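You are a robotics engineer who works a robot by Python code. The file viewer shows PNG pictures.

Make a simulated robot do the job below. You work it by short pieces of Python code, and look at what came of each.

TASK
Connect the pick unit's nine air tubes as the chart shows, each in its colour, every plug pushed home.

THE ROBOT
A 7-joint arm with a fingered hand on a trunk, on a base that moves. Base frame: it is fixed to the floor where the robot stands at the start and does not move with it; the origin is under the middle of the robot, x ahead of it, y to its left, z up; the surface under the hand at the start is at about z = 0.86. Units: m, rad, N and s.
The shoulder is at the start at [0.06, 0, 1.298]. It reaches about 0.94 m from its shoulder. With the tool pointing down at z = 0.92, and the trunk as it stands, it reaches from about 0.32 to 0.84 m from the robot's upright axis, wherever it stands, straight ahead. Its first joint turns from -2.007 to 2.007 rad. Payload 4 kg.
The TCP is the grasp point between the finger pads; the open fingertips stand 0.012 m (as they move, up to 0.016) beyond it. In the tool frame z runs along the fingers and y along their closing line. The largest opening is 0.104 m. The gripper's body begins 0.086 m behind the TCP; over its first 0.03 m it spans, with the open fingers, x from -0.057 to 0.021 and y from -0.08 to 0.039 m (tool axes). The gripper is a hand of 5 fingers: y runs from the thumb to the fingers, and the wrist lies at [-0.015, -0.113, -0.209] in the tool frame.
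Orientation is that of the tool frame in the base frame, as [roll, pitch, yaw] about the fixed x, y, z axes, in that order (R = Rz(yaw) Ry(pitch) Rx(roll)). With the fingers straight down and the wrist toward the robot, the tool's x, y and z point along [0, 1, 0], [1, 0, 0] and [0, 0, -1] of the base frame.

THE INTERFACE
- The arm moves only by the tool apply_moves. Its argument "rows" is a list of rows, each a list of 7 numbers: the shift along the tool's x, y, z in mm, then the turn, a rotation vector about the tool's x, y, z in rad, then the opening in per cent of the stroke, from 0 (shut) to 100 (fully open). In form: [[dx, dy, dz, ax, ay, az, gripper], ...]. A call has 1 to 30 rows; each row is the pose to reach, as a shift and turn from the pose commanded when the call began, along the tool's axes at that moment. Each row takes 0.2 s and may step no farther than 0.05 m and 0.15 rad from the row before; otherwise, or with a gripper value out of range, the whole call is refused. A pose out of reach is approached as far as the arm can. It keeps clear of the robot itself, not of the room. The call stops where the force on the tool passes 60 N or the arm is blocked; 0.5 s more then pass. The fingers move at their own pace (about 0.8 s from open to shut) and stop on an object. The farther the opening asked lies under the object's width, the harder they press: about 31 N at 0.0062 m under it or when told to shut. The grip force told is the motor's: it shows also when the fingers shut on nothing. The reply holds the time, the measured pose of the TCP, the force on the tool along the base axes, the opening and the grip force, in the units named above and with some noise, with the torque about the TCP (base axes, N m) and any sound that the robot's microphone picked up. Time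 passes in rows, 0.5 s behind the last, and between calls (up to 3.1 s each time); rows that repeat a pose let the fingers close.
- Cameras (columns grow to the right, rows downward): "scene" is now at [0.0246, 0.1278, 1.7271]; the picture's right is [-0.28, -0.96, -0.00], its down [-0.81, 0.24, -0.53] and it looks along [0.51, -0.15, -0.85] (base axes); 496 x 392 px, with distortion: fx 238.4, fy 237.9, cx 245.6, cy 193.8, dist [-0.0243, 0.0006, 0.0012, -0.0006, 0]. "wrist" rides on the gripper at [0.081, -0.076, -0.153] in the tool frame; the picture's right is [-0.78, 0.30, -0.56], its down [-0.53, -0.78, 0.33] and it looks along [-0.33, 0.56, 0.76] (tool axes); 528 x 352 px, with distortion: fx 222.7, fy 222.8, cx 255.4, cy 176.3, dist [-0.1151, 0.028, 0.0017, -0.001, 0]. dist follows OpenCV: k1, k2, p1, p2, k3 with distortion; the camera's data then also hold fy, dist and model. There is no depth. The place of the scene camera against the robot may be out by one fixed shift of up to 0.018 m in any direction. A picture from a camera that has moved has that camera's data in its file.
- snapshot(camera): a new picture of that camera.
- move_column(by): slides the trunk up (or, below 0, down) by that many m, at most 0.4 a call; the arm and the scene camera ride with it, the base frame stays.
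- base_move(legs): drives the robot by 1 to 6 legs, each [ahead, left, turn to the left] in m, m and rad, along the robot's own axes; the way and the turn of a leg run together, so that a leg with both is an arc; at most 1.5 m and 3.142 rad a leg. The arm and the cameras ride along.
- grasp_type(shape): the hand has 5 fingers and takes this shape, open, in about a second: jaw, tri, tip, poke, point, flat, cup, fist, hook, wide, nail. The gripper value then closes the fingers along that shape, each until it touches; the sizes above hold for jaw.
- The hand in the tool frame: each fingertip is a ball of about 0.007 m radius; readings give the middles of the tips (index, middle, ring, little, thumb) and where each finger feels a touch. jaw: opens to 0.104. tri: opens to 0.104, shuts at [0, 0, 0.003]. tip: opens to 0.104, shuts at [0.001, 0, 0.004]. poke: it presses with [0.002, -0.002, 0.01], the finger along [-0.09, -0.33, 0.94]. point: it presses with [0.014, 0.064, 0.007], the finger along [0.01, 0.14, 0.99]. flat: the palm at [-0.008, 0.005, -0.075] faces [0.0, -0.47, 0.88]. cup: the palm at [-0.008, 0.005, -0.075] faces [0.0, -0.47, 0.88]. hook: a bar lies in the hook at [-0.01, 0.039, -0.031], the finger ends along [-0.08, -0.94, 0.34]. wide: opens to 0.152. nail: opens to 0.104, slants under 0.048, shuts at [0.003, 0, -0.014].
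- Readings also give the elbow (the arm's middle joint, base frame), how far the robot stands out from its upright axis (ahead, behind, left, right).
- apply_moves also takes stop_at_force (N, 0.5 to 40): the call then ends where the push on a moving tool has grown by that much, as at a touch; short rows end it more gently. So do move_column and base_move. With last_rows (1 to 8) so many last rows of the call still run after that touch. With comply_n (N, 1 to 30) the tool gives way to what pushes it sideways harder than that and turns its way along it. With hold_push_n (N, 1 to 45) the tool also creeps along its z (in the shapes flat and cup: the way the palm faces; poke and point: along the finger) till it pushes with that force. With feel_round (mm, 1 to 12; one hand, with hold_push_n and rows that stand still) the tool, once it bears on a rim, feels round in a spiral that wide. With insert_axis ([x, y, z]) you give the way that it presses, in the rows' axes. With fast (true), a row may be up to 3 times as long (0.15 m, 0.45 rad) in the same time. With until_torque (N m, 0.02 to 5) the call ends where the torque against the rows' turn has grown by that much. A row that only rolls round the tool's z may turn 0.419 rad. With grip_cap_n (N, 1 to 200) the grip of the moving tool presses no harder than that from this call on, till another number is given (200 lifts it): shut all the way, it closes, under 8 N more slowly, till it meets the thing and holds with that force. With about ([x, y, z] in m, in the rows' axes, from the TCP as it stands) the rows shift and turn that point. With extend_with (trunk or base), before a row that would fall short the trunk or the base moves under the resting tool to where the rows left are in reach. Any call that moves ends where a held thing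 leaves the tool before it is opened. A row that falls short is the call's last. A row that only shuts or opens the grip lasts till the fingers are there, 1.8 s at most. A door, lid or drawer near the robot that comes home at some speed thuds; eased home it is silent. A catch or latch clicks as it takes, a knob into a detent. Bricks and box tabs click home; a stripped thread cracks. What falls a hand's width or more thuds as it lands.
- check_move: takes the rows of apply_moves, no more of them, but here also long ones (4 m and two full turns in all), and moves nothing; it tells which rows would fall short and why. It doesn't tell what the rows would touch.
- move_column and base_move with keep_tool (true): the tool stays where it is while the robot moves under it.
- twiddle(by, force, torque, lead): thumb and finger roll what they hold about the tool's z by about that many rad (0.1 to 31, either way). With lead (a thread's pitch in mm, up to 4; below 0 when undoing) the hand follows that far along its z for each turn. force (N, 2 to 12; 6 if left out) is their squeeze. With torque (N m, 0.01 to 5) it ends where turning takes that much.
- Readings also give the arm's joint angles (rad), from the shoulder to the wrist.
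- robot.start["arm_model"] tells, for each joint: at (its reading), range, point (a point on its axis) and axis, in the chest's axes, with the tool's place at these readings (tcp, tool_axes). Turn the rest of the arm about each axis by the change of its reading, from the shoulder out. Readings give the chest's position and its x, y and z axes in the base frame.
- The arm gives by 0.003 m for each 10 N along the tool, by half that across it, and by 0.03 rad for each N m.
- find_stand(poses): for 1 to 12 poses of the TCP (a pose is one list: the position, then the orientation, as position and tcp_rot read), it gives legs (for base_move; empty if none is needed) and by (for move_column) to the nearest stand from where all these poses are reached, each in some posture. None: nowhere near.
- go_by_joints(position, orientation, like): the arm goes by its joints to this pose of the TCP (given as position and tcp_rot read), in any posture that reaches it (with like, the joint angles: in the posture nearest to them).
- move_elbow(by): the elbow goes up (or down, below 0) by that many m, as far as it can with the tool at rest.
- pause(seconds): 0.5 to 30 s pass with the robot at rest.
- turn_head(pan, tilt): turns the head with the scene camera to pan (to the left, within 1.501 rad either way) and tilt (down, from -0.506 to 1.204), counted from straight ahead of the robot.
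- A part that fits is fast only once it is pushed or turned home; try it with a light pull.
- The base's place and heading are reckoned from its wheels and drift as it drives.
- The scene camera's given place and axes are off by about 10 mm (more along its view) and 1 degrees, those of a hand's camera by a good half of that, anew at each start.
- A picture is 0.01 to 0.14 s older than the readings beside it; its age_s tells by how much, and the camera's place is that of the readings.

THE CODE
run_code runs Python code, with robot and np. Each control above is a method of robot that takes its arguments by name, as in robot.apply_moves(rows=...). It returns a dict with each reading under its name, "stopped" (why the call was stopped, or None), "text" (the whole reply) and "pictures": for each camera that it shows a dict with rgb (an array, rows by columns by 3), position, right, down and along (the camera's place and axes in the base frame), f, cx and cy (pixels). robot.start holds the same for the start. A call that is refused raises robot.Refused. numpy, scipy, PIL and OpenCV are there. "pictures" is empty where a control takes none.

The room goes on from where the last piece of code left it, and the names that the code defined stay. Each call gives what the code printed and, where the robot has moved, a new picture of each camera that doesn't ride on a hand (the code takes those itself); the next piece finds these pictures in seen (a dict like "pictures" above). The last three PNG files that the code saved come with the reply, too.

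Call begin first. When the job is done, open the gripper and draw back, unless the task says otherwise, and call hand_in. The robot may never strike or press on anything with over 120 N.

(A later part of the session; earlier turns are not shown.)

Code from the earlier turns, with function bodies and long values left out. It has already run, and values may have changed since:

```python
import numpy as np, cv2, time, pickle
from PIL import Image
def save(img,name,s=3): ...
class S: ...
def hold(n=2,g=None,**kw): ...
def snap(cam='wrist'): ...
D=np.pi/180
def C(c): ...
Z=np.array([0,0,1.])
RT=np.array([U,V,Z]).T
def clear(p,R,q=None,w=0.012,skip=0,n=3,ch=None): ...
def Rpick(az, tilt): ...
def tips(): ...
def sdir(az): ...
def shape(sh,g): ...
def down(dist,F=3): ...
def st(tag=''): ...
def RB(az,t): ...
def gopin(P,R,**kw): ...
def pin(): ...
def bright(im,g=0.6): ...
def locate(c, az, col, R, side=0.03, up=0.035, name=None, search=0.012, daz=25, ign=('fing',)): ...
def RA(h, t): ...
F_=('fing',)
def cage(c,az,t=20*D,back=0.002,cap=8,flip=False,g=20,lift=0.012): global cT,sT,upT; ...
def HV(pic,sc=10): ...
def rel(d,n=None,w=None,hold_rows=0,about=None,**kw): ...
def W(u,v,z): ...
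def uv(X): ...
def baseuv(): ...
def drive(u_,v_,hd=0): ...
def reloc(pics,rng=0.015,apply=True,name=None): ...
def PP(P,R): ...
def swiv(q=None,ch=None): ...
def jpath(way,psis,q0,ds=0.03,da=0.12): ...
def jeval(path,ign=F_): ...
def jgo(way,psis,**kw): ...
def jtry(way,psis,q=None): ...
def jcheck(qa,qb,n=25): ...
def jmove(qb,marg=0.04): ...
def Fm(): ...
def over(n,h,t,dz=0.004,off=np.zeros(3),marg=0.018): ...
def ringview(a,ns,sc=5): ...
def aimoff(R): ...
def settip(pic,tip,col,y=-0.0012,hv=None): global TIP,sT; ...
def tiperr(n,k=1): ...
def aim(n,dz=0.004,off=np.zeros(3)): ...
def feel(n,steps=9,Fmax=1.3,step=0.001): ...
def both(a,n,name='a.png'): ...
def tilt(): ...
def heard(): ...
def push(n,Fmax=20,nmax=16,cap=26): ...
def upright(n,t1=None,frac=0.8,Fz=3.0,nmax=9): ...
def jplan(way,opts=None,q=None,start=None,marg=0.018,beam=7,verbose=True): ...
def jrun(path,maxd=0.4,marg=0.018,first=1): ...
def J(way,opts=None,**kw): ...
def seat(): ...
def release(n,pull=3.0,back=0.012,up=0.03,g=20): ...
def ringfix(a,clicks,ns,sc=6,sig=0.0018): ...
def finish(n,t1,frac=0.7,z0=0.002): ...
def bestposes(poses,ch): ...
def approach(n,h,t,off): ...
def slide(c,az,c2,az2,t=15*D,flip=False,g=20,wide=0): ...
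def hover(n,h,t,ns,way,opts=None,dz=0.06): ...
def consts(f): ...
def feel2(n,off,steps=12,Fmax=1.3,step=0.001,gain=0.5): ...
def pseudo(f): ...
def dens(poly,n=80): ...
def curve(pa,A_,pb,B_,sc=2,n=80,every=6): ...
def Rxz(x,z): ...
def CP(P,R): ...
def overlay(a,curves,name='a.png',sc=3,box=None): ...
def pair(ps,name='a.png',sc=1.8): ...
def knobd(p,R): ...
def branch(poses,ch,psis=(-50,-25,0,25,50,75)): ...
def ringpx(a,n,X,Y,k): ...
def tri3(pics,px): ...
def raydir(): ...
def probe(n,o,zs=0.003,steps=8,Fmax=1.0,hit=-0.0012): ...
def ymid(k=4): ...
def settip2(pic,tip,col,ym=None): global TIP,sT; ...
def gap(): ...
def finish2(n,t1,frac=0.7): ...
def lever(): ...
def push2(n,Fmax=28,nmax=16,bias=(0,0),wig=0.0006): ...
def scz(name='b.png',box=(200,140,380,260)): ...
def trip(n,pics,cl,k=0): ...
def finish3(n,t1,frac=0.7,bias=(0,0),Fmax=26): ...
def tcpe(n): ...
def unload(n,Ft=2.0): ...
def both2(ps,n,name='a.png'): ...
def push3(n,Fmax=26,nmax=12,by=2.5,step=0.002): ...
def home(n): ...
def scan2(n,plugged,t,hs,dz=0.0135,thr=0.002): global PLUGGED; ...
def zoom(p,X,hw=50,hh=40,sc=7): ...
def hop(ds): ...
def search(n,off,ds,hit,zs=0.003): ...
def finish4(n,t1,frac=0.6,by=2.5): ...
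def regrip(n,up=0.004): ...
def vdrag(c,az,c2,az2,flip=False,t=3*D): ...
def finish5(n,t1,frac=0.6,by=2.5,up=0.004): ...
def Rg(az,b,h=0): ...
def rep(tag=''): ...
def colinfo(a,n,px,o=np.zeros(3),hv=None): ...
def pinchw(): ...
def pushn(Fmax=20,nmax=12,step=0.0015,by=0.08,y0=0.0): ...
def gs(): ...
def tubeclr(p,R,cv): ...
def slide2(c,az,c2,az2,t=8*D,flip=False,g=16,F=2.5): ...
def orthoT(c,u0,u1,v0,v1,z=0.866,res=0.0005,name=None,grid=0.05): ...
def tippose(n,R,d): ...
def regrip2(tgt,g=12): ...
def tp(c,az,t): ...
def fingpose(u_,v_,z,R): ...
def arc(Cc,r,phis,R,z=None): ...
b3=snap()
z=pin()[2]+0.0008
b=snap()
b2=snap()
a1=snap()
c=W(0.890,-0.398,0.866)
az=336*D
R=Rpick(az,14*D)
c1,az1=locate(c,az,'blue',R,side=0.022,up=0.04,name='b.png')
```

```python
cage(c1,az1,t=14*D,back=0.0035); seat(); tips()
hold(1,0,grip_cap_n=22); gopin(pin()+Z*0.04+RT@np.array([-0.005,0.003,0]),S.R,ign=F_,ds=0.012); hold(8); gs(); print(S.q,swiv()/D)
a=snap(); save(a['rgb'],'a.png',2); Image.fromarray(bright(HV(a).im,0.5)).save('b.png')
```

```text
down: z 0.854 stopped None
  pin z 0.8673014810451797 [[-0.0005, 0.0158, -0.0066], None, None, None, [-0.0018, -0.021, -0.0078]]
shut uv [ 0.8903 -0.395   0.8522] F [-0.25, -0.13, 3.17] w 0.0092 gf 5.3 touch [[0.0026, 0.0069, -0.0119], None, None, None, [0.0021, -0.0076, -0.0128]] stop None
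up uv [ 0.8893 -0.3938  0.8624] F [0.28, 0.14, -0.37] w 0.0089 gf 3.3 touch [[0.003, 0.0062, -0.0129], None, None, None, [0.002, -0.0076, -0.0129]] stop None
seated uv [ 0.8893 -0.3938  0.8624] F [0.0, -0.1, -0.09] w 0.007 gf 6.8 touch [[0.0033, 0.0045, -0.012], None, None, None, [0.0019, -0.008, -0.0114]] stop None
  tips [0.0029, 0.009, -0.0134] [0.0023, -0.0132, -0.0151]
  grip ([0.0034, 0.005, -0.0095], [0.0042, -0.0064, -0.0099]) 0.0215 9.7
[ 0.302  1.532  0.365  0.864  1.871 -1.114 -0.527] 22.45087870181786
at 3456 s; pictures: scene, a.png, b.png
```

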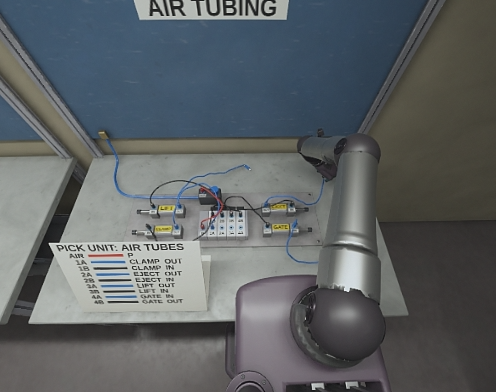

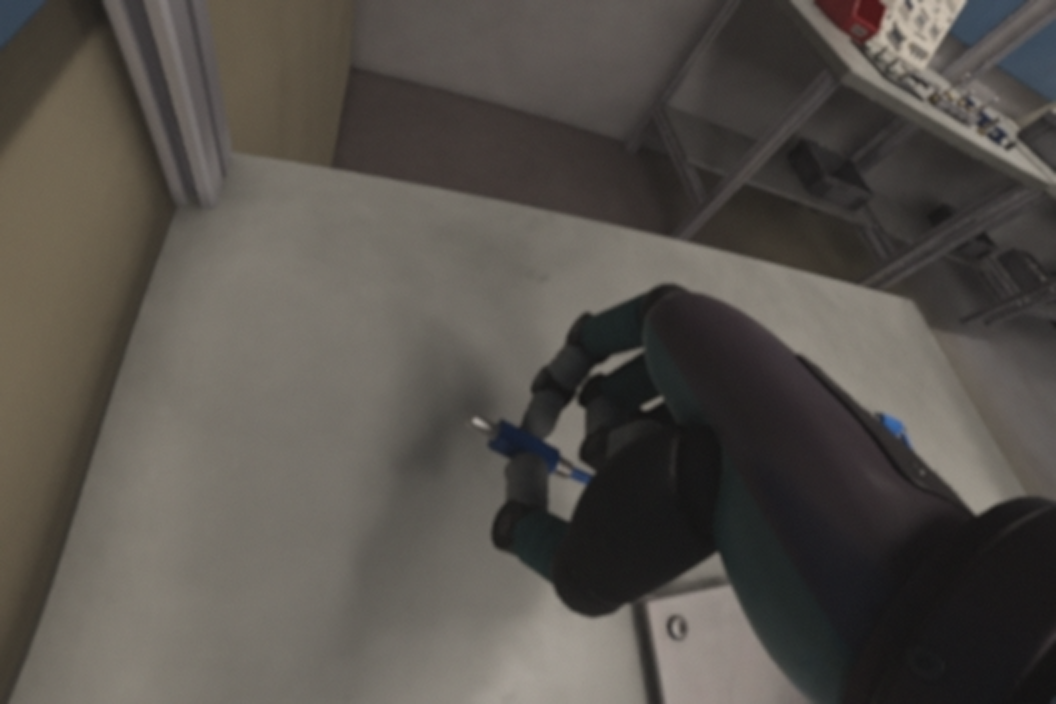

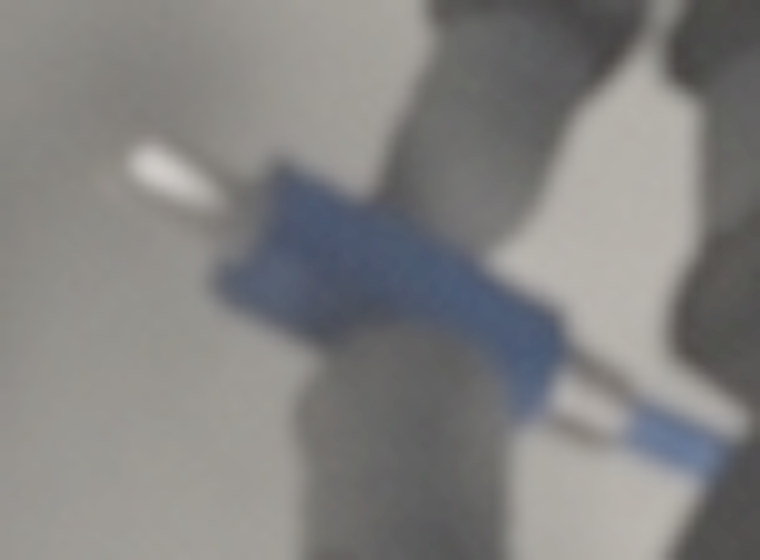

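```python
for f_ in [Rg,RA,Rpick,J,jplan,settip2,HV,tippose,approach,probe,search,pushn,release,trip,ringview,colinfo,regrip2,hover]:
    print('=====',f_.__name__)
    try: pseudo(f_)
    except Exception as e: print('ERR',e)
```

```text
build_list1 build_tuple4 build_list1 =>states, start =>prev 
 L4: enumerate way call1 get_iter for_iter unpack_seque =>i, wp 
 L5: opts pop_jump_if_ opts, i [] pop_jump_if_ opts, i [] jump_forward (-25, 0, 20, 40, 60, 80) =>o np .ndim|self o call1 0 bool(==) pop_jump_if_ o build_list1 jump_forward o =>o build_list0 =>new build_list0 =>why 
 L6: states get_iter for_iter unpack_seque =>cost, ps =>q0 =>path 
 L7: o get_iter for_iter =>s1 
 L8: jpath prev, wp build_list2 ps -1 [] D * s1 D * build_list2 q0 0.035 0.14 ('ds', 'da') call5 1 None binary_slice =>sg np .array|self q0 build_list1 sg get_iter x build_list0 get_iter for_iter =>x x 2 [] list_append jump_backwar end_for =>x + call1 =>Q min <code> make_functio Q 1 None binary_slice get_iter call0 call1 =>lm max <code> make_functio sg get_iter call0 call1 =>er 
 L9: lm 0.08 bool(<) pop_jump_if_ er 0.002 bool(>) pop_jump_if_ why .append|self s1 'lim' round lm 2 call2 round er 3 call2 build_tuple4 call1 jump_backwar 
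 L10: min <code> make_functio sg get_iter call0 call1 =>cl 
 L11: cl 0 [] marg bool(<) pop_jump_if_ why .append|self s1 cl build_tuple2 call1 jump_backwar 
 L12: cost np .abs|self np .diff|self Q 0 ('axis',) call2 call1 .max|self 1 call1 .sum|self call0 + 3 max 0 0.35 lm - call2 * + 60 max 0 0.04 cl 0 [] - call2 * + 2 max 0 np .abs|self np .diff|self Q 0 ('axis',) call2 call1 .max|self call0 0.35 - call2 * + =>c 
 L13: new .append|self c ps s1 build_list1 + Q -1 [] path sg + build_tuple4 call1 jump_backwar 
 L7: end_for jump_backwar 
 L6: end_for 
 L14: new pop_jump_if_ Unsafe 'no way to waypoint %d: %s' i, why None 12 binary_slice build_tuple2 % call1 raise_vararg 
 L15: new .sort|self <code> make_functio ('key',) call1 build_list0 =>states 
 L16: new get_iter for_iter =>x 
 L17: all x build_tuple1 <code> make_functio set_function states get_iter call0 call1 pop_jump_if_ jump_backwar states .append|self x call1 jump_backwar 
 L16: end_for 
 L18: states None beam binary_slice =>states, wp =>prev jump_backwar 
 L4: end_for 
 L19: states 0 [] unpack_seque =>c =>ps =>q1 =>path 
 L20: verbose pop_jump_if_ len path call1 2 bool(>) pop_jump_if_ jeval path 1 None binary_slice call1 jump_forward build_map0 =>ev print 'plan psi' np .round|self ps call1 'clr' ev .get|self 'clr' call1 'lim' ev .get|self 'lim' call1 'q1' q1 .round|self 2 call1 call8 
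 L21: path return_value 
 LNone: 
 L8: =>x reraise
===== settip2
settip2 (pic, tip, col, ym=None) 
 L2: 
 L4: ym pop_jump_if_ ymid call0 jump_forward ym =>ym 
 L5: HV pic call1 =>hv toolcam pic call1 =>tc ony tc, hv .uv tip call0 ym 0.0003 + call3 =>TIP ony tc, hv .uv col call0 ym 0.00025 - call3 =>B_ unit TIP B_ - call1 =>sT 
 L6: print 'ym' round ym 4 call2 'TIP' TIP 'theta' round np .degrees|self np .arctan2|self sT 0 [] sT 2 [] call2 call1 1 call2 'len' round np .linalg .norm|self TIP B_ - call1 4 call2 'axis z' round TIP sT TIP 0 [] 0.003 - * sT 0 [] / - 2 [] 4 call2 call10 return_const
===== HV
HV (pic, sc=10) 
 L6: View toolcam pic call1 np .array|self build_list0 (0.006, -0.001, -0.01) list_extend call1 38 28 sc True ('raw',) call6 return_value
===== tippose
tippose (n, R, d) 
 L5: PORT n [] d + R TIP @ - R build_tuple2 return_value
===== approach
approach (n, h, t, off) 
 L4: 
 L5: RA h D * t D * call2 =>R go PORT n [] off + Z 0.008 * + R TIP @ - R 0.006 0.04 F_ 0.014 ('ds', 'da', 'ign', 'marg') call6 hold 3 call1 snap call0 =>a both a, n 'b.png' call3 print clear S .p S .R S .q 3 ('n',) call4 call1 a return_value
===== probe
probe (n, o, zs=0.003, steps=8, Fmax=1.0, hit=-0.0012) 
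 L2: 
 L3: aim n, zs o ('dz', 'off') call3 =>a feel2 n, o steps, Fmax ('steps', 'Fmax') call4 =>a tiperr n call1 unpack_seque =>e, a Fm call0 =>F 
 L4: e 2 [] hit < a build_tuple2 return_value
===== search
search (n, off, ds, hit, zs=0.003) 
 L2: 
 L3: ds get_iter for_iter =>d 
 L4: rel Z 0.004 * call1 hold 1 call1 off raydir call0 d * + =>o print 'try' d call2 probe n, o zs max 0 hit 0.002 + call2 + 9 hit ('zs', 'steps', 'hit') call5 unpack_seque =>ok, a 
 L5: ok pop_jump_if_ jump_backwar jump_forward 
 L3: end_for 
 L6: ok a o build_tuple3 return_value
===== pushn
pushn (Fmax=20, nmax=12, step=0.0015, by=0.08, y0=0.0) 
 L1: 
 L2: False S =>snapped Fm call0 =>F 
 L3: range nmax call1 get_iter for_iter =>k 
 L4: rel Z unary_negati step * yh np .clip|self F yh @ by, F 2 [] * - y0 - 0.0003 * -0.0006 0.0006 call3 * + hh np .clip|self F hh @ 0.0003 * -0.0006 0.0006 call3 * + 1 2 ('n', 'hold_rows') call3 heard call0 =>hd rep 'dn' call1 =>F 
 L5: any <code> make_functio hd get_iter call0 call1 pop_jump_if_ True S =>snapped 
 L6: S .snapped pop_jump_if_ F 2 [] Fmax bool(>) pop_jump_if_ np .hypot F None 2 binary_slice call0 7 bool(>) pop_jump_if_ S .r 'stopped' [] pop_jump_if_ jump_backwar 
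 L7: S .snapped return_value 
 L3: end_for 
 L7: S .snapped return_value
===== release
release (n, pull=3.0, back=0.012, up=0.03, g=20) 
 L2: 
 L3: range 12 call1 get_iter for_iter =>k 
 L4: Fm call0 =>F rel np .r_ np .clip|self F None 2 binary_slice 0.0004 * -0.001 0.001 call3 np .clip|self F 2 [] pull + 1 + 0.0004 * 0.0007 0.003 call3 build_tuple2 [] 1 3 ('n', 'hold_rows') call3 
 L5: Fm call0 2 [] pull unary_negati bool(<) pop_jump_if_ jump_backwar jump_forward 
 L3: end_for 
 L6: print 'pull' Fm call0 'steps' k 1 + 'tip' tiperr n call1 0 [] RT @ 1000 * .round|self 1 call1 call6 Fm call0 2 [] pull unary_negati < =>ok 
 L7: rel Z unary_negati 0.0012 * 1 ('hold_rows',) call2 hold 5 g call2 unit S .R None None build_slice2 2 build_tuple2 [] build_list0 (1, 1, 0) list_extend * call1 =>hh PLUGGED .add|self n call1 
 L8: rel back unary_negati hh * 0.5 * Z 0.012 * + 4 ('n',) call2 rel back unary_negati hh * 0.5 * Z up 0.012 - * + 4 ('n',) call2 st 'released' call1 ok return_value
===== trip
trip (n, pics, cl, k=0) 
 L2: 
 L3: tri3 pics zip pics, cl call2 get_iter p o build_list0 get_iter for_iter unpack_seque =>p, o ringpx p, n build_list2 o list_extend k list_append call6 call0 list_append jump_backwar end_for =>o =>p call2 unpack_seque =>X, r print n 'off' X PORT n [] - RT @ 1000 * .round|self 1 call1 r call4 X PORT n [] - return_value 
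 LNone: 
 L3: =>o =>p reraise
===== ringview
ringview (a, ns, sc=5) 
 L20: 
 L21: np .hstack|self ns get_iter n build_list0 get_iter for_iter =>n bright View a PORT n [] 28 28 sc call5 .ring|self PORT n [] 0.009 call2 .dot|self PORT n [] 1 ('r',) call2 .im 0.75 call2 list_append jump_backwar end_for =>n call1 return_value 
 LNone: 
 L21: =>n reraise
===== colinfo
colinfo (a, n, px, o=array([0., 0., 0.]), hv=None) 
 L2: 
 L3: hv pop_jump_if_ HV a call1 =>hv C a call1 =>cam np .array|self ray cam, hv .uv px call0 call2 call1 .reshape|self -1 call1 -3 None binary_slice =>d np .array|self cam 'position' [] call1 =>p0 PORT n [] o + =>P 
 L4: unit d build_list0 (1, 1, 0) list_extend * call1 =>dh, P p0 - dh @ d, dh @ / =>t, p0 t, d * + =>X np .cross|self Z dh call2 =>lat 
 L5: print 'height %.1f  lateral(left of ray) %.1f' X, P - 2 [] 1000 * X, P - lat @ 1000 * build_tuple2 % 'ray az' round np .degrees|self np .arctan2 dh RT @ 1 None -1 build_slice3 [] call0 call1 call1 call3 return_const
===== regrip2
regrip2 (tgt, g=12) 
 L1: 
 L2: unload n 2.0 call2 hold 5 g call2 hold 2 call1 rep 'loose' call1 
 L3: tcpe n call1 =>e np .array|self RT e @ hh @ RT e @ yh @ e 2 [] build_list3 call1 =>cur np .array|self tgt call1 cur - 1000 / =>d 
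 L4: rel hh d 0 [] * yh d 1 [] * + Z d 2 [] * + 3 3 ('n', 'hold_rows') call3 rep 'raised' call1 snap call0 =>b 
 L5: hold 6 0 10 ('grip_cap_n',) call3 rep '10' call1 hold 3 0 30 ('grip_cap_n',) call3 hold 4 call1 rep '30' call1 gs call0 print pinchw call0 call1 b return_value
===== hover
hover (n, h, t, ns, way, opts=None, dz=0.06) 
 L2: 
 L3: J way inspose n, h t, dz call4 build_list1 + opts call2 hold 6 0 24 ('grip_cap_n',) call3 st call0 print clear S .p S .R S .q 3 ('n',) call4 round swiv call0 D / call1 call2 
 L4: snap call0 =>a both a, n call2 Image .fromarray|self ringview a, ns 6 call3 call1 .save|self 'c.png' call1 a return_value
at 3456 s; pictures: none, as the robot has not moved
```

```python
a=snap('wrist'); sc_=snap('scene')
HV(a)
save(sc_['rgb'],'b.png',2.5)
save(a['rgb'],'c.png',2)
gs(); st()
```

```text
grip ([0.0034, 0.005, -0.0095], [0.0042, -0.0064, -0.0099]) 0.0215 9.7
 uv [ 0.8848 -0.3916  0.9016] F [0.2, 0.15, -0.26] w 0.0057 gf 9.7 touch [[0.0034, 0.005, -0.0095], None, None, None, [0.0042, -0.0064, -0.0099]] stop None
at 3456 s; pictures: b.png, c.png
```

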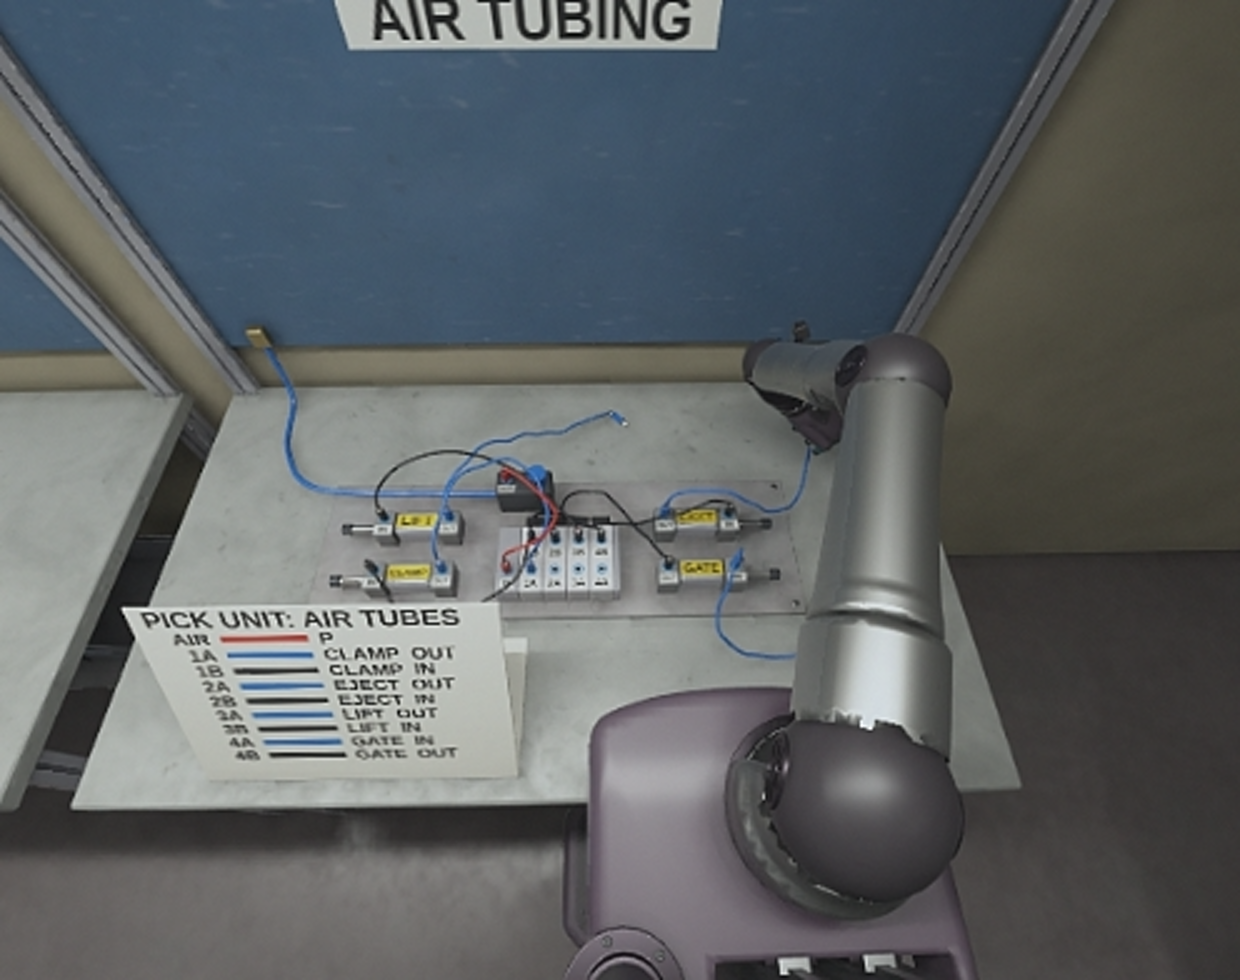

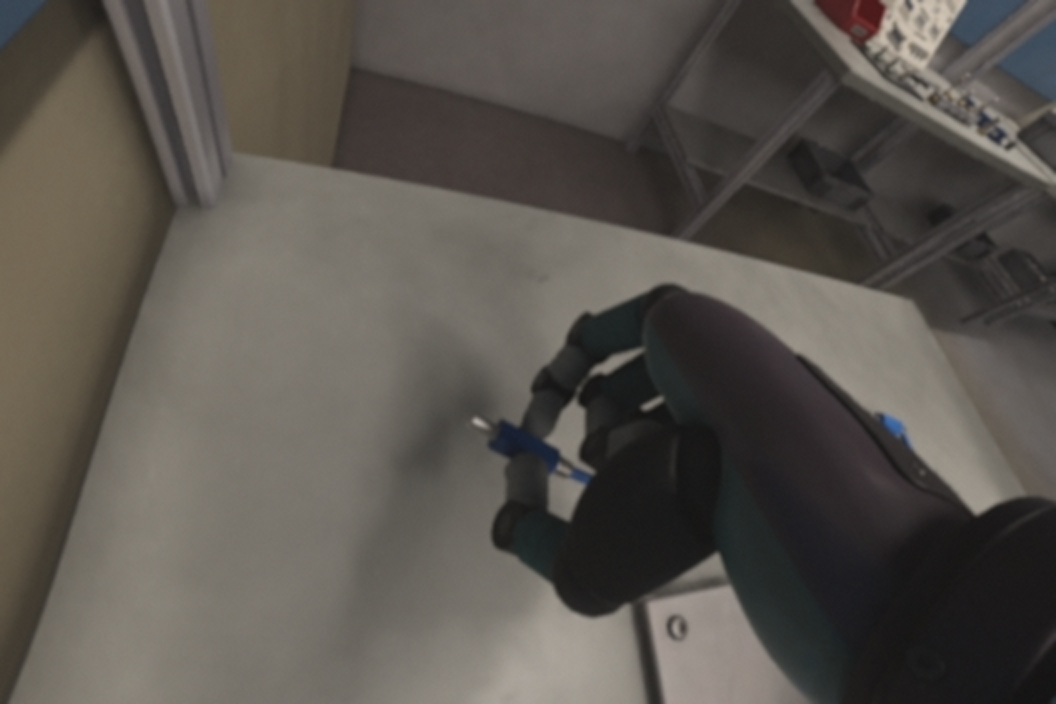

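```python
hv=HV(a)
print([m for m in dir(hv) if not m.startswith('_')])
Image.fromarray(bright(hv.im,0.7)).save('a.png')
for f_ in [Rg,RA,Rpick,RB,J,PP,ymid,raydir,both,aim,feel2,reloc,curve,overlay]:
    print('=====',f_.__name__)
    try: pseudo(f_)
    except Exception as e: print('ERR',e)
```

```text
['ball', 'c', 'clean', 'dot', 'im', 'plug', 'px', 'ring', 'save', 'sc', 'uv', 'x0', 'y0']
===== Rg
Rg (az, b, h=0) 
 L1: 
 L2: RT Rz h D * call1 @ Ry b unary_negati D * call1 @ Rz h unary_negati D * call1 @ RT .T @ Rpick az D * 0 call2 @ return_value
===== RA
RA (h, t) 
 L5: 
 L7: Rpick h np .pi + t unary_negati call2 return_value
===== Rpick
Rpick (az, tilt) 
 L36: 
 L38: RT np .array|self np .cos|self az call1 np .sin|self az call1 0 build_list3 call1 @ =>s Z unary_negati np .cos|self tilt call1 * s np .sin|self tilt call1 * + =>z, s np .cos|self tilt call1 * Z np .sin|self tilt call1 * + =>x 
 L39: np .array|self x np .cross|self z, x call2 z build_list3 call1 .T return_value
===== RB
RB (az, t) 
 L30: Rpick az np .pi + t unary_negati call2 return_value
===== J
J (way, opts=None, **kw) 
 L31: jrun jplan way, opts build_tuple2 build_map0 kw dict_merge call1 call1 return_const
===== PP
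PP (P, R) 
 L12: np .array|self P call1 R NPIN @ - R build_tuple2 return_value
===== ymid
ymid (k=4) 
 L2: 
 L3: build_list0 =>ys 
 L4: range k call1 get_iter for_iter =>i 
 L5: hold 1 call1 S .r 'fingertips' [] =>f, ys .append|self f 0 [] 1 [] f 4 [] 1 [] + 2 / call1 jump_backwar 
 L4: end_for 
 L6: float np .mean|self ys call1 call1 return_value
===== raydir
raydir () 
 L3: 
 L4: S .R TIP CAMP - @ =>d unit d build_list0 (1, 1, 0) list_extend * call1 return_value
===== both
both (a, n, name='a.png') 
 L15: 
 L16: HV a call1 .dot|self TIP 2 ('r',) call2 =>hv C a call1 =>c, hv =>v np .linspace|self 0 6.28 24 call3 =>t PORT n [] 0.009 np .c_ np .cos|self t call1 np .sin|self t call1 0 t * build_tuple3 [] * + =>P 
 L17: cv2 .polylines|self hv .im proj c, P call2 hv .x0 hv .y0 build_list2 - 0.5 + hv .sc * .astype|self np .int32 call1 build_list1 True (255, 0, 0) 1 call5 Image .fromarray|self bright hv .im 0.7 call2 call1 .save|self name call1 return_const
===== aim
aim (n, dz=0.004, off=array([0., 0., 0.])) 
 L8: 
 L9: off aimoff S .R call1 + Z dz * + =>tg tiperr n call1 unpack_seque =>e, a rel tg, e - 2 ('hold_rows',) call2 tiperr n call1 unpack_seque =>e, a rel tg, e - 0.5 * 3 ('hold_rows',) call2 Fm call0 S =>F0 tiperr n call1 unpack_seque S =>e =>a print 'aim err' S .e tg - RT @ 1000 * .round|self 1 call1 'F0' S .F0 call4 dz S =>cmd a return_value
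===== feel2
feel2 (n, off, steps=12, Fmax=1.3, step=0.001, gain=0.5) 
 L3: 
 L4: np .array|self off 0 [] off 1 [] 0.0 build_list3 call1 =>o 
 L5: tiperr n call1 unpack_seque =>e, a 
 L6: range steps call1 get_iter for_iter =>k 
 L7: e, o - unary_negati build_list0 (1, 1, 0) list_extend * gain * =>lat np .clip|self lat -0.0007 0.0007 call3 =>lat 
 L8: rel lat Z step * - 4 ('hold_rows',) call2 S .cmd step -= =>cmd 
 L9: Fm call0 =>F tiperr n call1 unpack_seque =>e, a 
 L10: print '  feel cmd %.1f' S .cmd 1000 * % RT .T e, o - @ 1000 * .round|self 1 call1 'F' np .round|self F 1 call2 'gf' S .r 'grip_force' [] 'w' S .r 'gripper_width' [] call8 
 L11: F 2 [] Fmax bool(>) pop_jump_if_ S .r 'stopped' [] pop_jump_if_ jump_backwar 
 L12: a return_value 
 L6: end_for 
 L12: a return_value
===== reloc
reloc (pics, rng=0.015, apply=True, name=None) 
 L25: 
 L26: 0 ('minimize',) import_name import_from =>minimize 
 L27: build_list0 =>data 
 L28: pics get_iter for_iter =>a 
 L29: portobs a call1 unpack_seque =>cam, ns cyan a 'rgb' [] call1 .astype|self np .float32 call1 =>cy, cy np .median|self cy call1 -= =>cy data .append|self cy, cam ns build_tuple3 call1 jump_backwar 
 L28: end_for 
 L30: np .mean|self data get_iter _ ns n build_list0 get_iter for_iter unpack_seque =>_, ns ns get_iter get_iter for_iter =>n PORT n [] list_append jump_backwar end_for jump_backwar end_for =>n =>ns =>_ 0 call2 =>cen 
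 L31: cen build_tuple1 <code> make_functio set_function =>T 
 L32: T data build_tuple2 <code> make_functio set_function =>cost 
 L33: np .arange|self rng unary_negati 1000 * rng 1000 * 1 + 2 call3 =>g min cost g build_tuple2 <code> make_functio set_function g get_iter call0 call1 =>b 
 L34: minimize cost b 1 [] 'Nelder-Mead' dict 0.02 0.001 np .array|self b 1 [] call1 np .vstack|self np .zeros|self 3 call1 np .diag|self build_list0 (1, 1, 0.4) list_extend call1 build_list2 call1 + ('xatol', 'fatol', 'initial_simplex') call3 ('method', 'options') call4 =>r 
 L35: print 'reloc mm,mm,deg' r .x 'score' round r .fun unary_negati 1 call2 data get_iter _ ns build_list0 get_iter for_iter unpack_seque =>_, ns ns list_append jump_backwar end_for =>ns =>_ call5 
 L36: apply pop_jump_if_ setframe TH r .x 2 [] D * + T r .x OT None [] call2 0 [] build_list0 (1, 1, 0) list_extend * call2 
 L37: name pop_jump_if_ 
 L38: pics -1 [] =>a View a cen 130 100 3 call5 =>v 
 L39: PORT get_iter for_iter =>n, v .ring|self PORT n [] 0.009 call2 jump_backwar end_for 
 L40: v .save|self name call1 
 L41: r .x return_value 
 LNone: 
 L30: =>n =>ns =>_ reraise 
 LNone: 
 L35: =>ns =>_ reraise
===== curve
curve (pa, A_, pb, B_, sc=2, n=80, every=6) 
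 L5: 
 L6: C pa call1 C pb call1 =>cb, ca ray ca dens A_, n call2 0.5 sc 1 - * - sc / call2 =>ra ray cb dens B_, n call2 0.5 sc 1 - * - sc / call2 =>rb 
 L7: cb 'position' [] ca 'position' [] - =>d np .cross|self ra None None build_slice2 None build_tuple2 [] rb None [] call2 =>cr np .abs|self cr, d @ call1 np .linalg .norm|self cr 2 ('axis',) call2 / =>M 
 L8: np .full|self n, n build_tuple2 1000000000.0 call2 =>Dm, M (0, 0) [] Dm (0, 0) => build_map0 =>bk 
 L9: range n call1 get_iter for_iter =>i 
 L10: range n call1 get_iter for_iter =>j 
 L11: i j + 0 bool(==) pop_jump_if_ jump_backwar 
 L12: i pop_jump_if_ j pop_jump_if_ Dm i 1 - j 1 - build_tuple2 [] jump_forward 1000000000.0 i 1 - j 1 - build_tuple2 build_tuple2 i pop_jump_if_ Dm i 1 - j build_tuple2 [] 0.0002 + jump_forward 1000000000.0 i 1 - j build_tuple2 build_tuple2 j pop_jump_if_ Dm i j 1 - build_tuple2 [] 0.0002 + jump_forward 1000000000.0 i j 1 - build_tuple2 build_tuple2 build_list3 =>c 
 L13: min c call1 unpack_seque =>v =>b v M i j build_tuple2 [] + Dm i j build_tuple2 => b bk i j build_tuple2 => jump_backwar 
 L10: end_for jump_backwar 
 L9: end_for 
 L14: n 1 - n 1 - build_tuple2 build_list1 =>path 
 L15: path -1 [] (0, 0) bool(!=) pop_jump_if_ path .append|self bk path -1 [] [] call1 path -1 [] (0, 0) bool(!=) pop_jump_if_ jump_backwar 
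 L16: path None None -1 build_slice3 [] =>path build_list0 =>out 
 L17: path None None every build_slice3 [] path -1 [] build_list1 + get_iter for_iter unpack_seque =>i =>j 
 L18: np .zeros|self (3, 3) call1 =>Am np .zeros|self 3 call1 =>b 
 L19: ra i [] ca 'position' [] build_tuple2 rb j [] cb 'position' [] build_tuple2 build_tuple2 get_iter for_iter unpack_seque =>r =>o 
 L20: np .eye|self 3 call1 np .outer|self r r call2 - =>m Am m += =>Am b m o @ += =>b jump_backwar 
 L19: end_for 
 L21: out .append|self np .r_ uv np .linalg .solve|self Am b call2 call1 M i j build_tuple2 [] build_tuple2 [] call1 jump_backwar 
 L17: end_for 
 L22: np .array|self out call1 return_value
===== overlay
overlay (a, curves, name='a.png', sc=3, box=None) 
 L10: 
 L11: Image .fromarray|self a 'rgb' [] call1 .resize|self 528 sc * 352 sc * build_tuple2 Image .BICUBIC call2 =>im ImageDraw .Draw im call1 =>d C a call1 =>c 
 L12: curves get_iter for_iter =>cv 
 L13: cv get_iter for_iter =>p 
 L14: proj c W p None 3 binary_slice call0 call2 0.5 + sc * unpack_seque =>x, y d .ellipse|self x 3 - y 3 - x 3 + y 3 + build_list4 (0, 255, 0) ('outline',) call2 jump_backwar 
 L13: end_for jump_backwar 
 L12: end_for 
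 L15: box pop_jump_if_ im .crop|self box call1 =>im 
 L16: im .save|self name call1 return_const
at 3456 s; pictures: a.png
```

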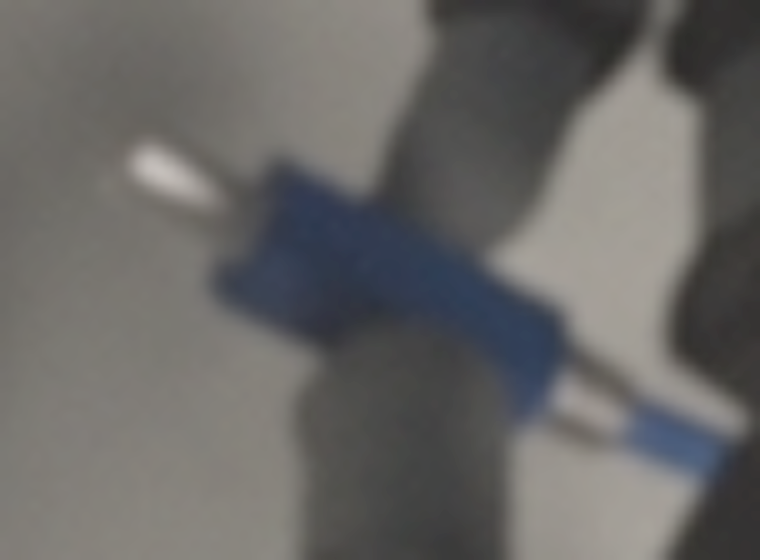

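```python
settip2(a,(120,157),(632,420))
way=[PP(W(0.86,-0.36,1.0),Rpick(340*D,10*D)),
     PP(W(0.83,-0.30,1.12),Rpick(20*D,5*D)),
     PP(W(0.81,-0.23,1.18),Rg(70,10,20)),
     PP(W(0.81,-0.17,1.20),Rg(120,18)),
     PP(W(0.81,-0.13,1.20),Rg(165,32,5)),
     PP(W(0.80,-0.10,1.19),RA(30*D,48*D))]
opts=[(0,20,40),(0,20,40),(-20,0,20,40),(-20,0,20,40),(-20,0,20,40),(-20,0,20,40)]
path=jplan(way,opts)
```

```text
ym -0.0004 TIP [ 0.028  -0.0001 -0.0042] theta 80.0 len 0.0462 axis z -0.0086
plan psi [22. 20. 20. 20.  0.  0.  0.] clr (0.0567, 'wall', 'h58', 0) lim 0.64 q1 [ 0.19  0.72  0.    1.69 -1.94 -1.13 -0.24]
at 3457 s; pictures: scene
```

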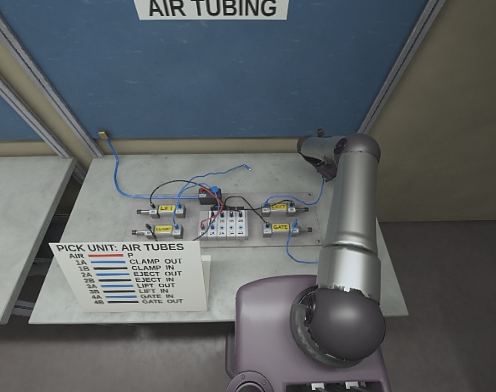

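```python
J(way[:3],[(20,),(20,),(20,)])
st(); gs()
a=snap('wrist'); sc_=snap('scene')
save(sc_['rgb'],'b.png',2.5); save(a['rgb'],'c.png',2)
```

```text
plan psi [22. 20. 20. 20.] clr (0.0567, 'wall', 'h58', 0) lim 0.67 q1 [ 0.64  0.61  0.64  1.98  1.08 -0.38 -1.05]
 uv [ 0.8121 -0.2317  1.1654] F [-0.2, 0.2, -0.4] w 0.006 gf 9.7 touch [[0.0033, 0.0048, -0.0089], None, None, None, [0.0022, -0.008, -0.0108]] stop None
  grip ([0.0033, 0.0048, -0.0089], [0.0022, -0.008, -0.0108]) 0.0197 9.7
at 3465 s; pictures: scene, b.png, c.png
```

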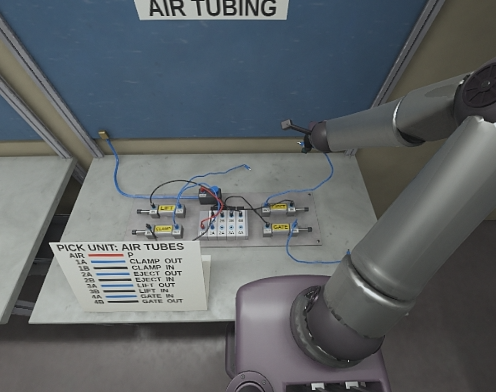

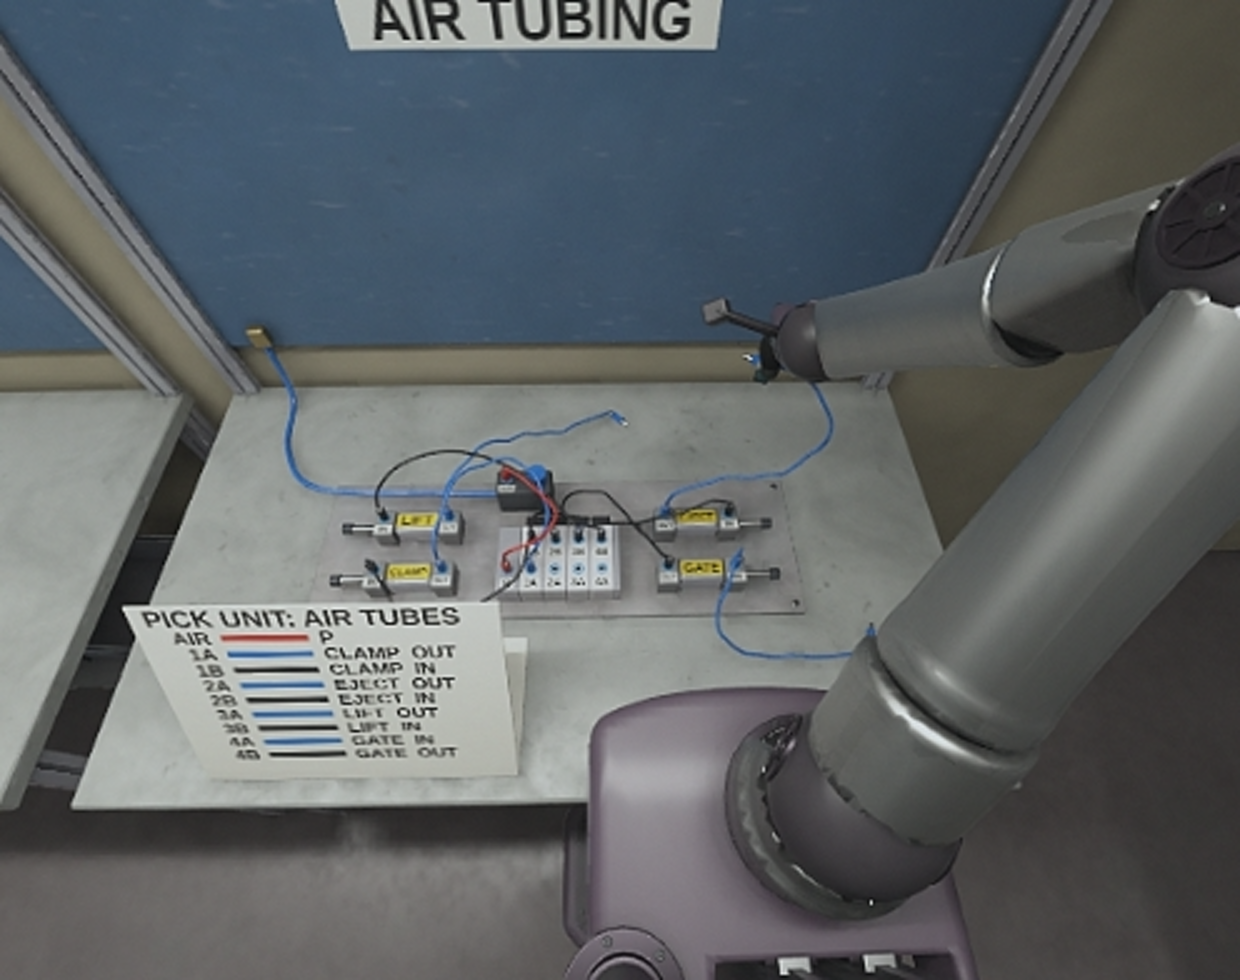

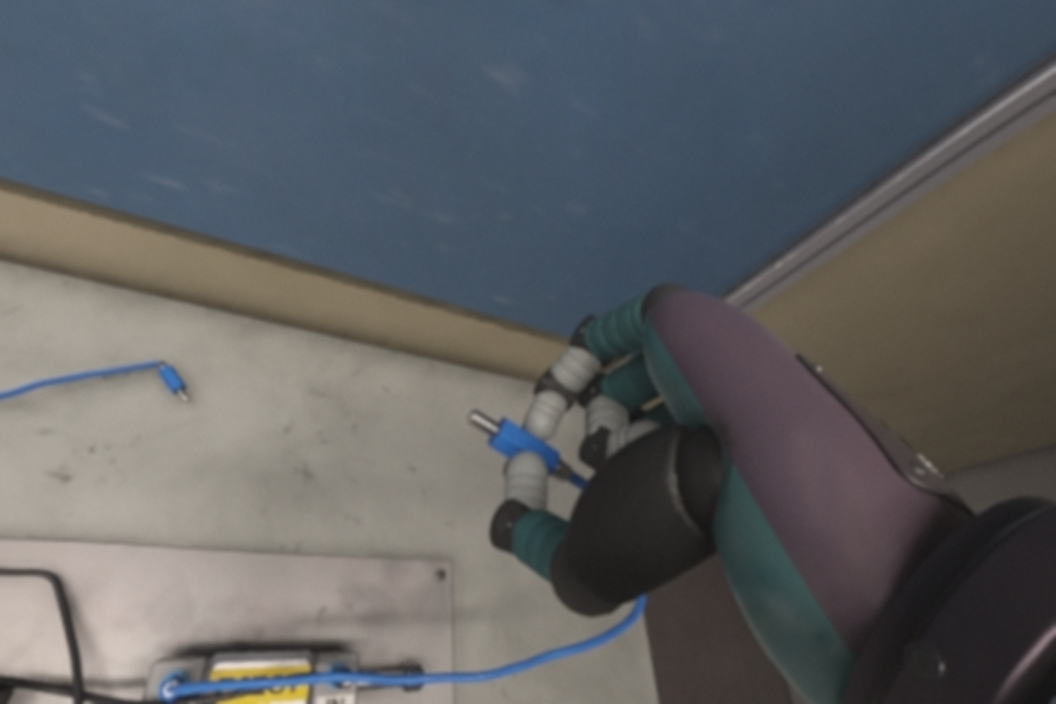

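```python
way=[PP(W(0.80,-0.17,1.20),Rg(120,18)),
     PP(W(0.80,-0.13,1.20),Rg(165,32,5)),
     PP(W(0.80,-0.10,1.19),RA(30*D,48*D))]
J(way,[(0,20),(-20,0,20),(-20,0,20)])
st(); gs()
a=snap('wrist'); sc_=snap('scene')
save(sc_['rgb'],'b.png',2.5); save(a['rgb'],'c.png',2)
```

```text
plan psi [18. 20.  0.  0.] clr (0.1759, 'wall', 'h6', 0) lim 0.63 q1 [ 0.19  0.72  0.    1.68 -1.94 -1.13 -0.24]
 uv [ 0.8121 -0.095   1.1834] F [0.3, 0.7, -0.1] w 0.0059 gf 10.2 touch [[0.0004, 0.0046, -0.0091], None, None, None, [0.0024, -0.0068, -0.011]] stop None
  grip ([0.0004, 0.0046, -0.0091], [0.0024, -0.0068, -0.011]) 0.0205 10.2
at 3479 s; pictures: scene, b.png, c.png
```

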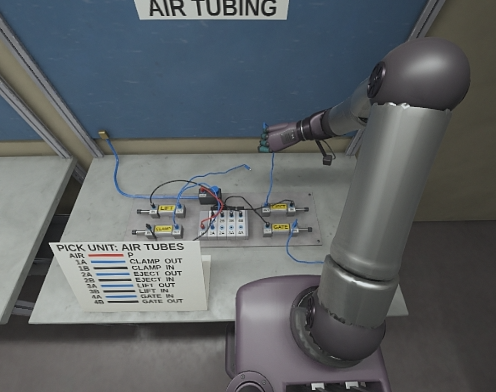

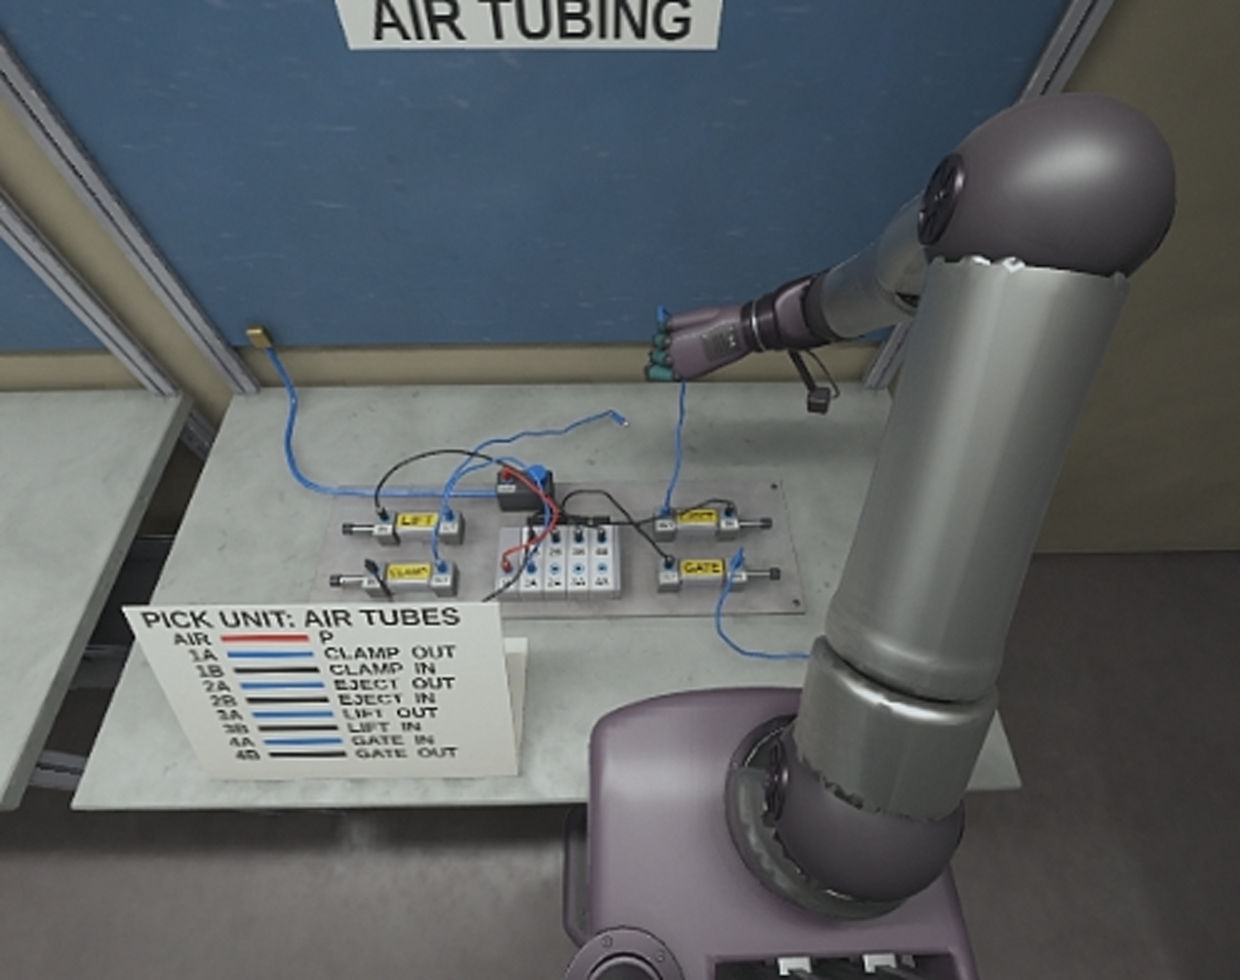

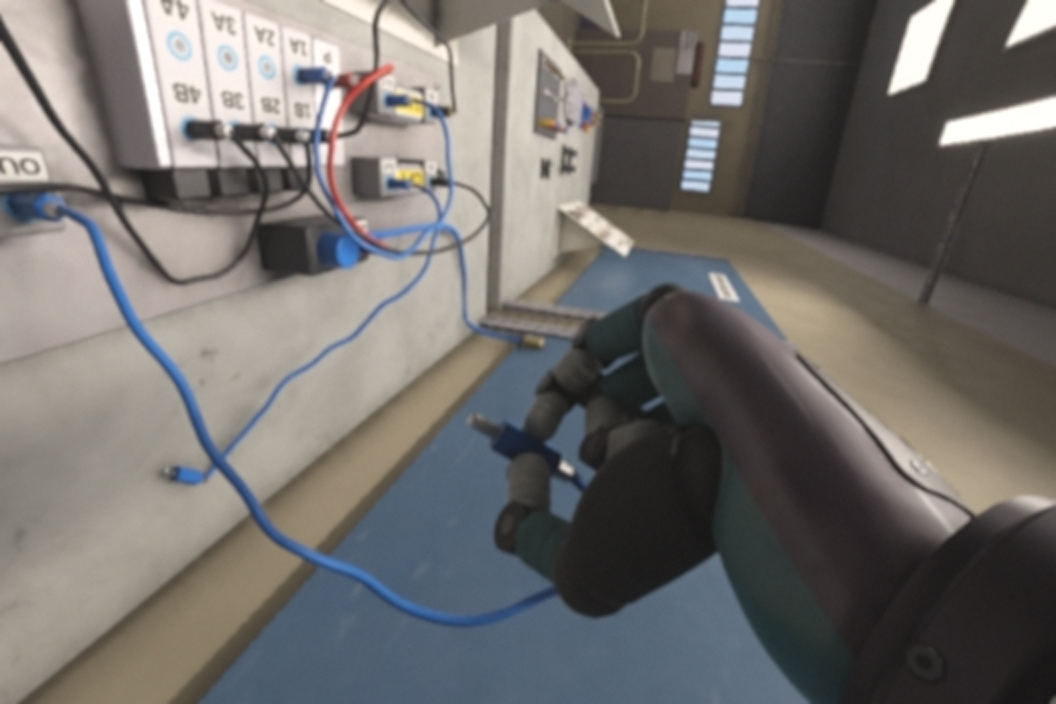

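```python
drive(0.14,-0.135); st(); print(baseuv(), uv(pin()))
J([PP(W(0.78,-0.07,1.18),RA(30*D,48*D))],[(0,20)])
drive(0.06,-0.10); st(); print(baseuv(), uv(pin())); gs()
a=snap('wrist'); sc_=snap('scene')
save(sc_['rgb'],'b.png',2.5); save(a['rgb'],'c.png',2)
```

```text
base (array([ 0.1391, -0.139 ]), np.float64(-0.010053308045682052)) None
 uv [ 0.724  -0.0563  1.1821] F [0.7, -0.5, -0.8] w 0.0059 gf 9.4 touch [[0.0003, 0.0045, -0.0088], None, None, None, [0.0014, -0.0062, -0.0112]] stop None
(array([ 0.1391, -0.139 ]), np.float64(-0.010053308045682052)) [ 0.7132 -0.0625  1.1899]
plan psi [-0.  0.] clr (0.1584, 'self', '', 1) lim 0.84 q1 [ 0.18  0.88  0.    1.41 -1.98 -1.17 -0.12]
base (array([ 0.0632, -0.0946]), np.float64(-0.010053308045682052)) None
 uv [ 0.7131 -0.0235  1.1735] F [0.1, 0.1, 1.4] w 0.0059 gf 10.0 touch [[-0.0006, 0.0039, -0.0093], None, None, None, [0.0027, -0.0066, -0.0114]] stop None
(array([ 0.0632, -0.0946]), np.float64(-0.010053308045682052)) [ 0.7023 -0.0297  1.1813]
  grip ([-0.0006, 0.0039, -0.0093], [0.0027, -0.0066, -0.0114]) 0.0205 10.0
at 3483 s; pictures: scene, b.png, c.png
```

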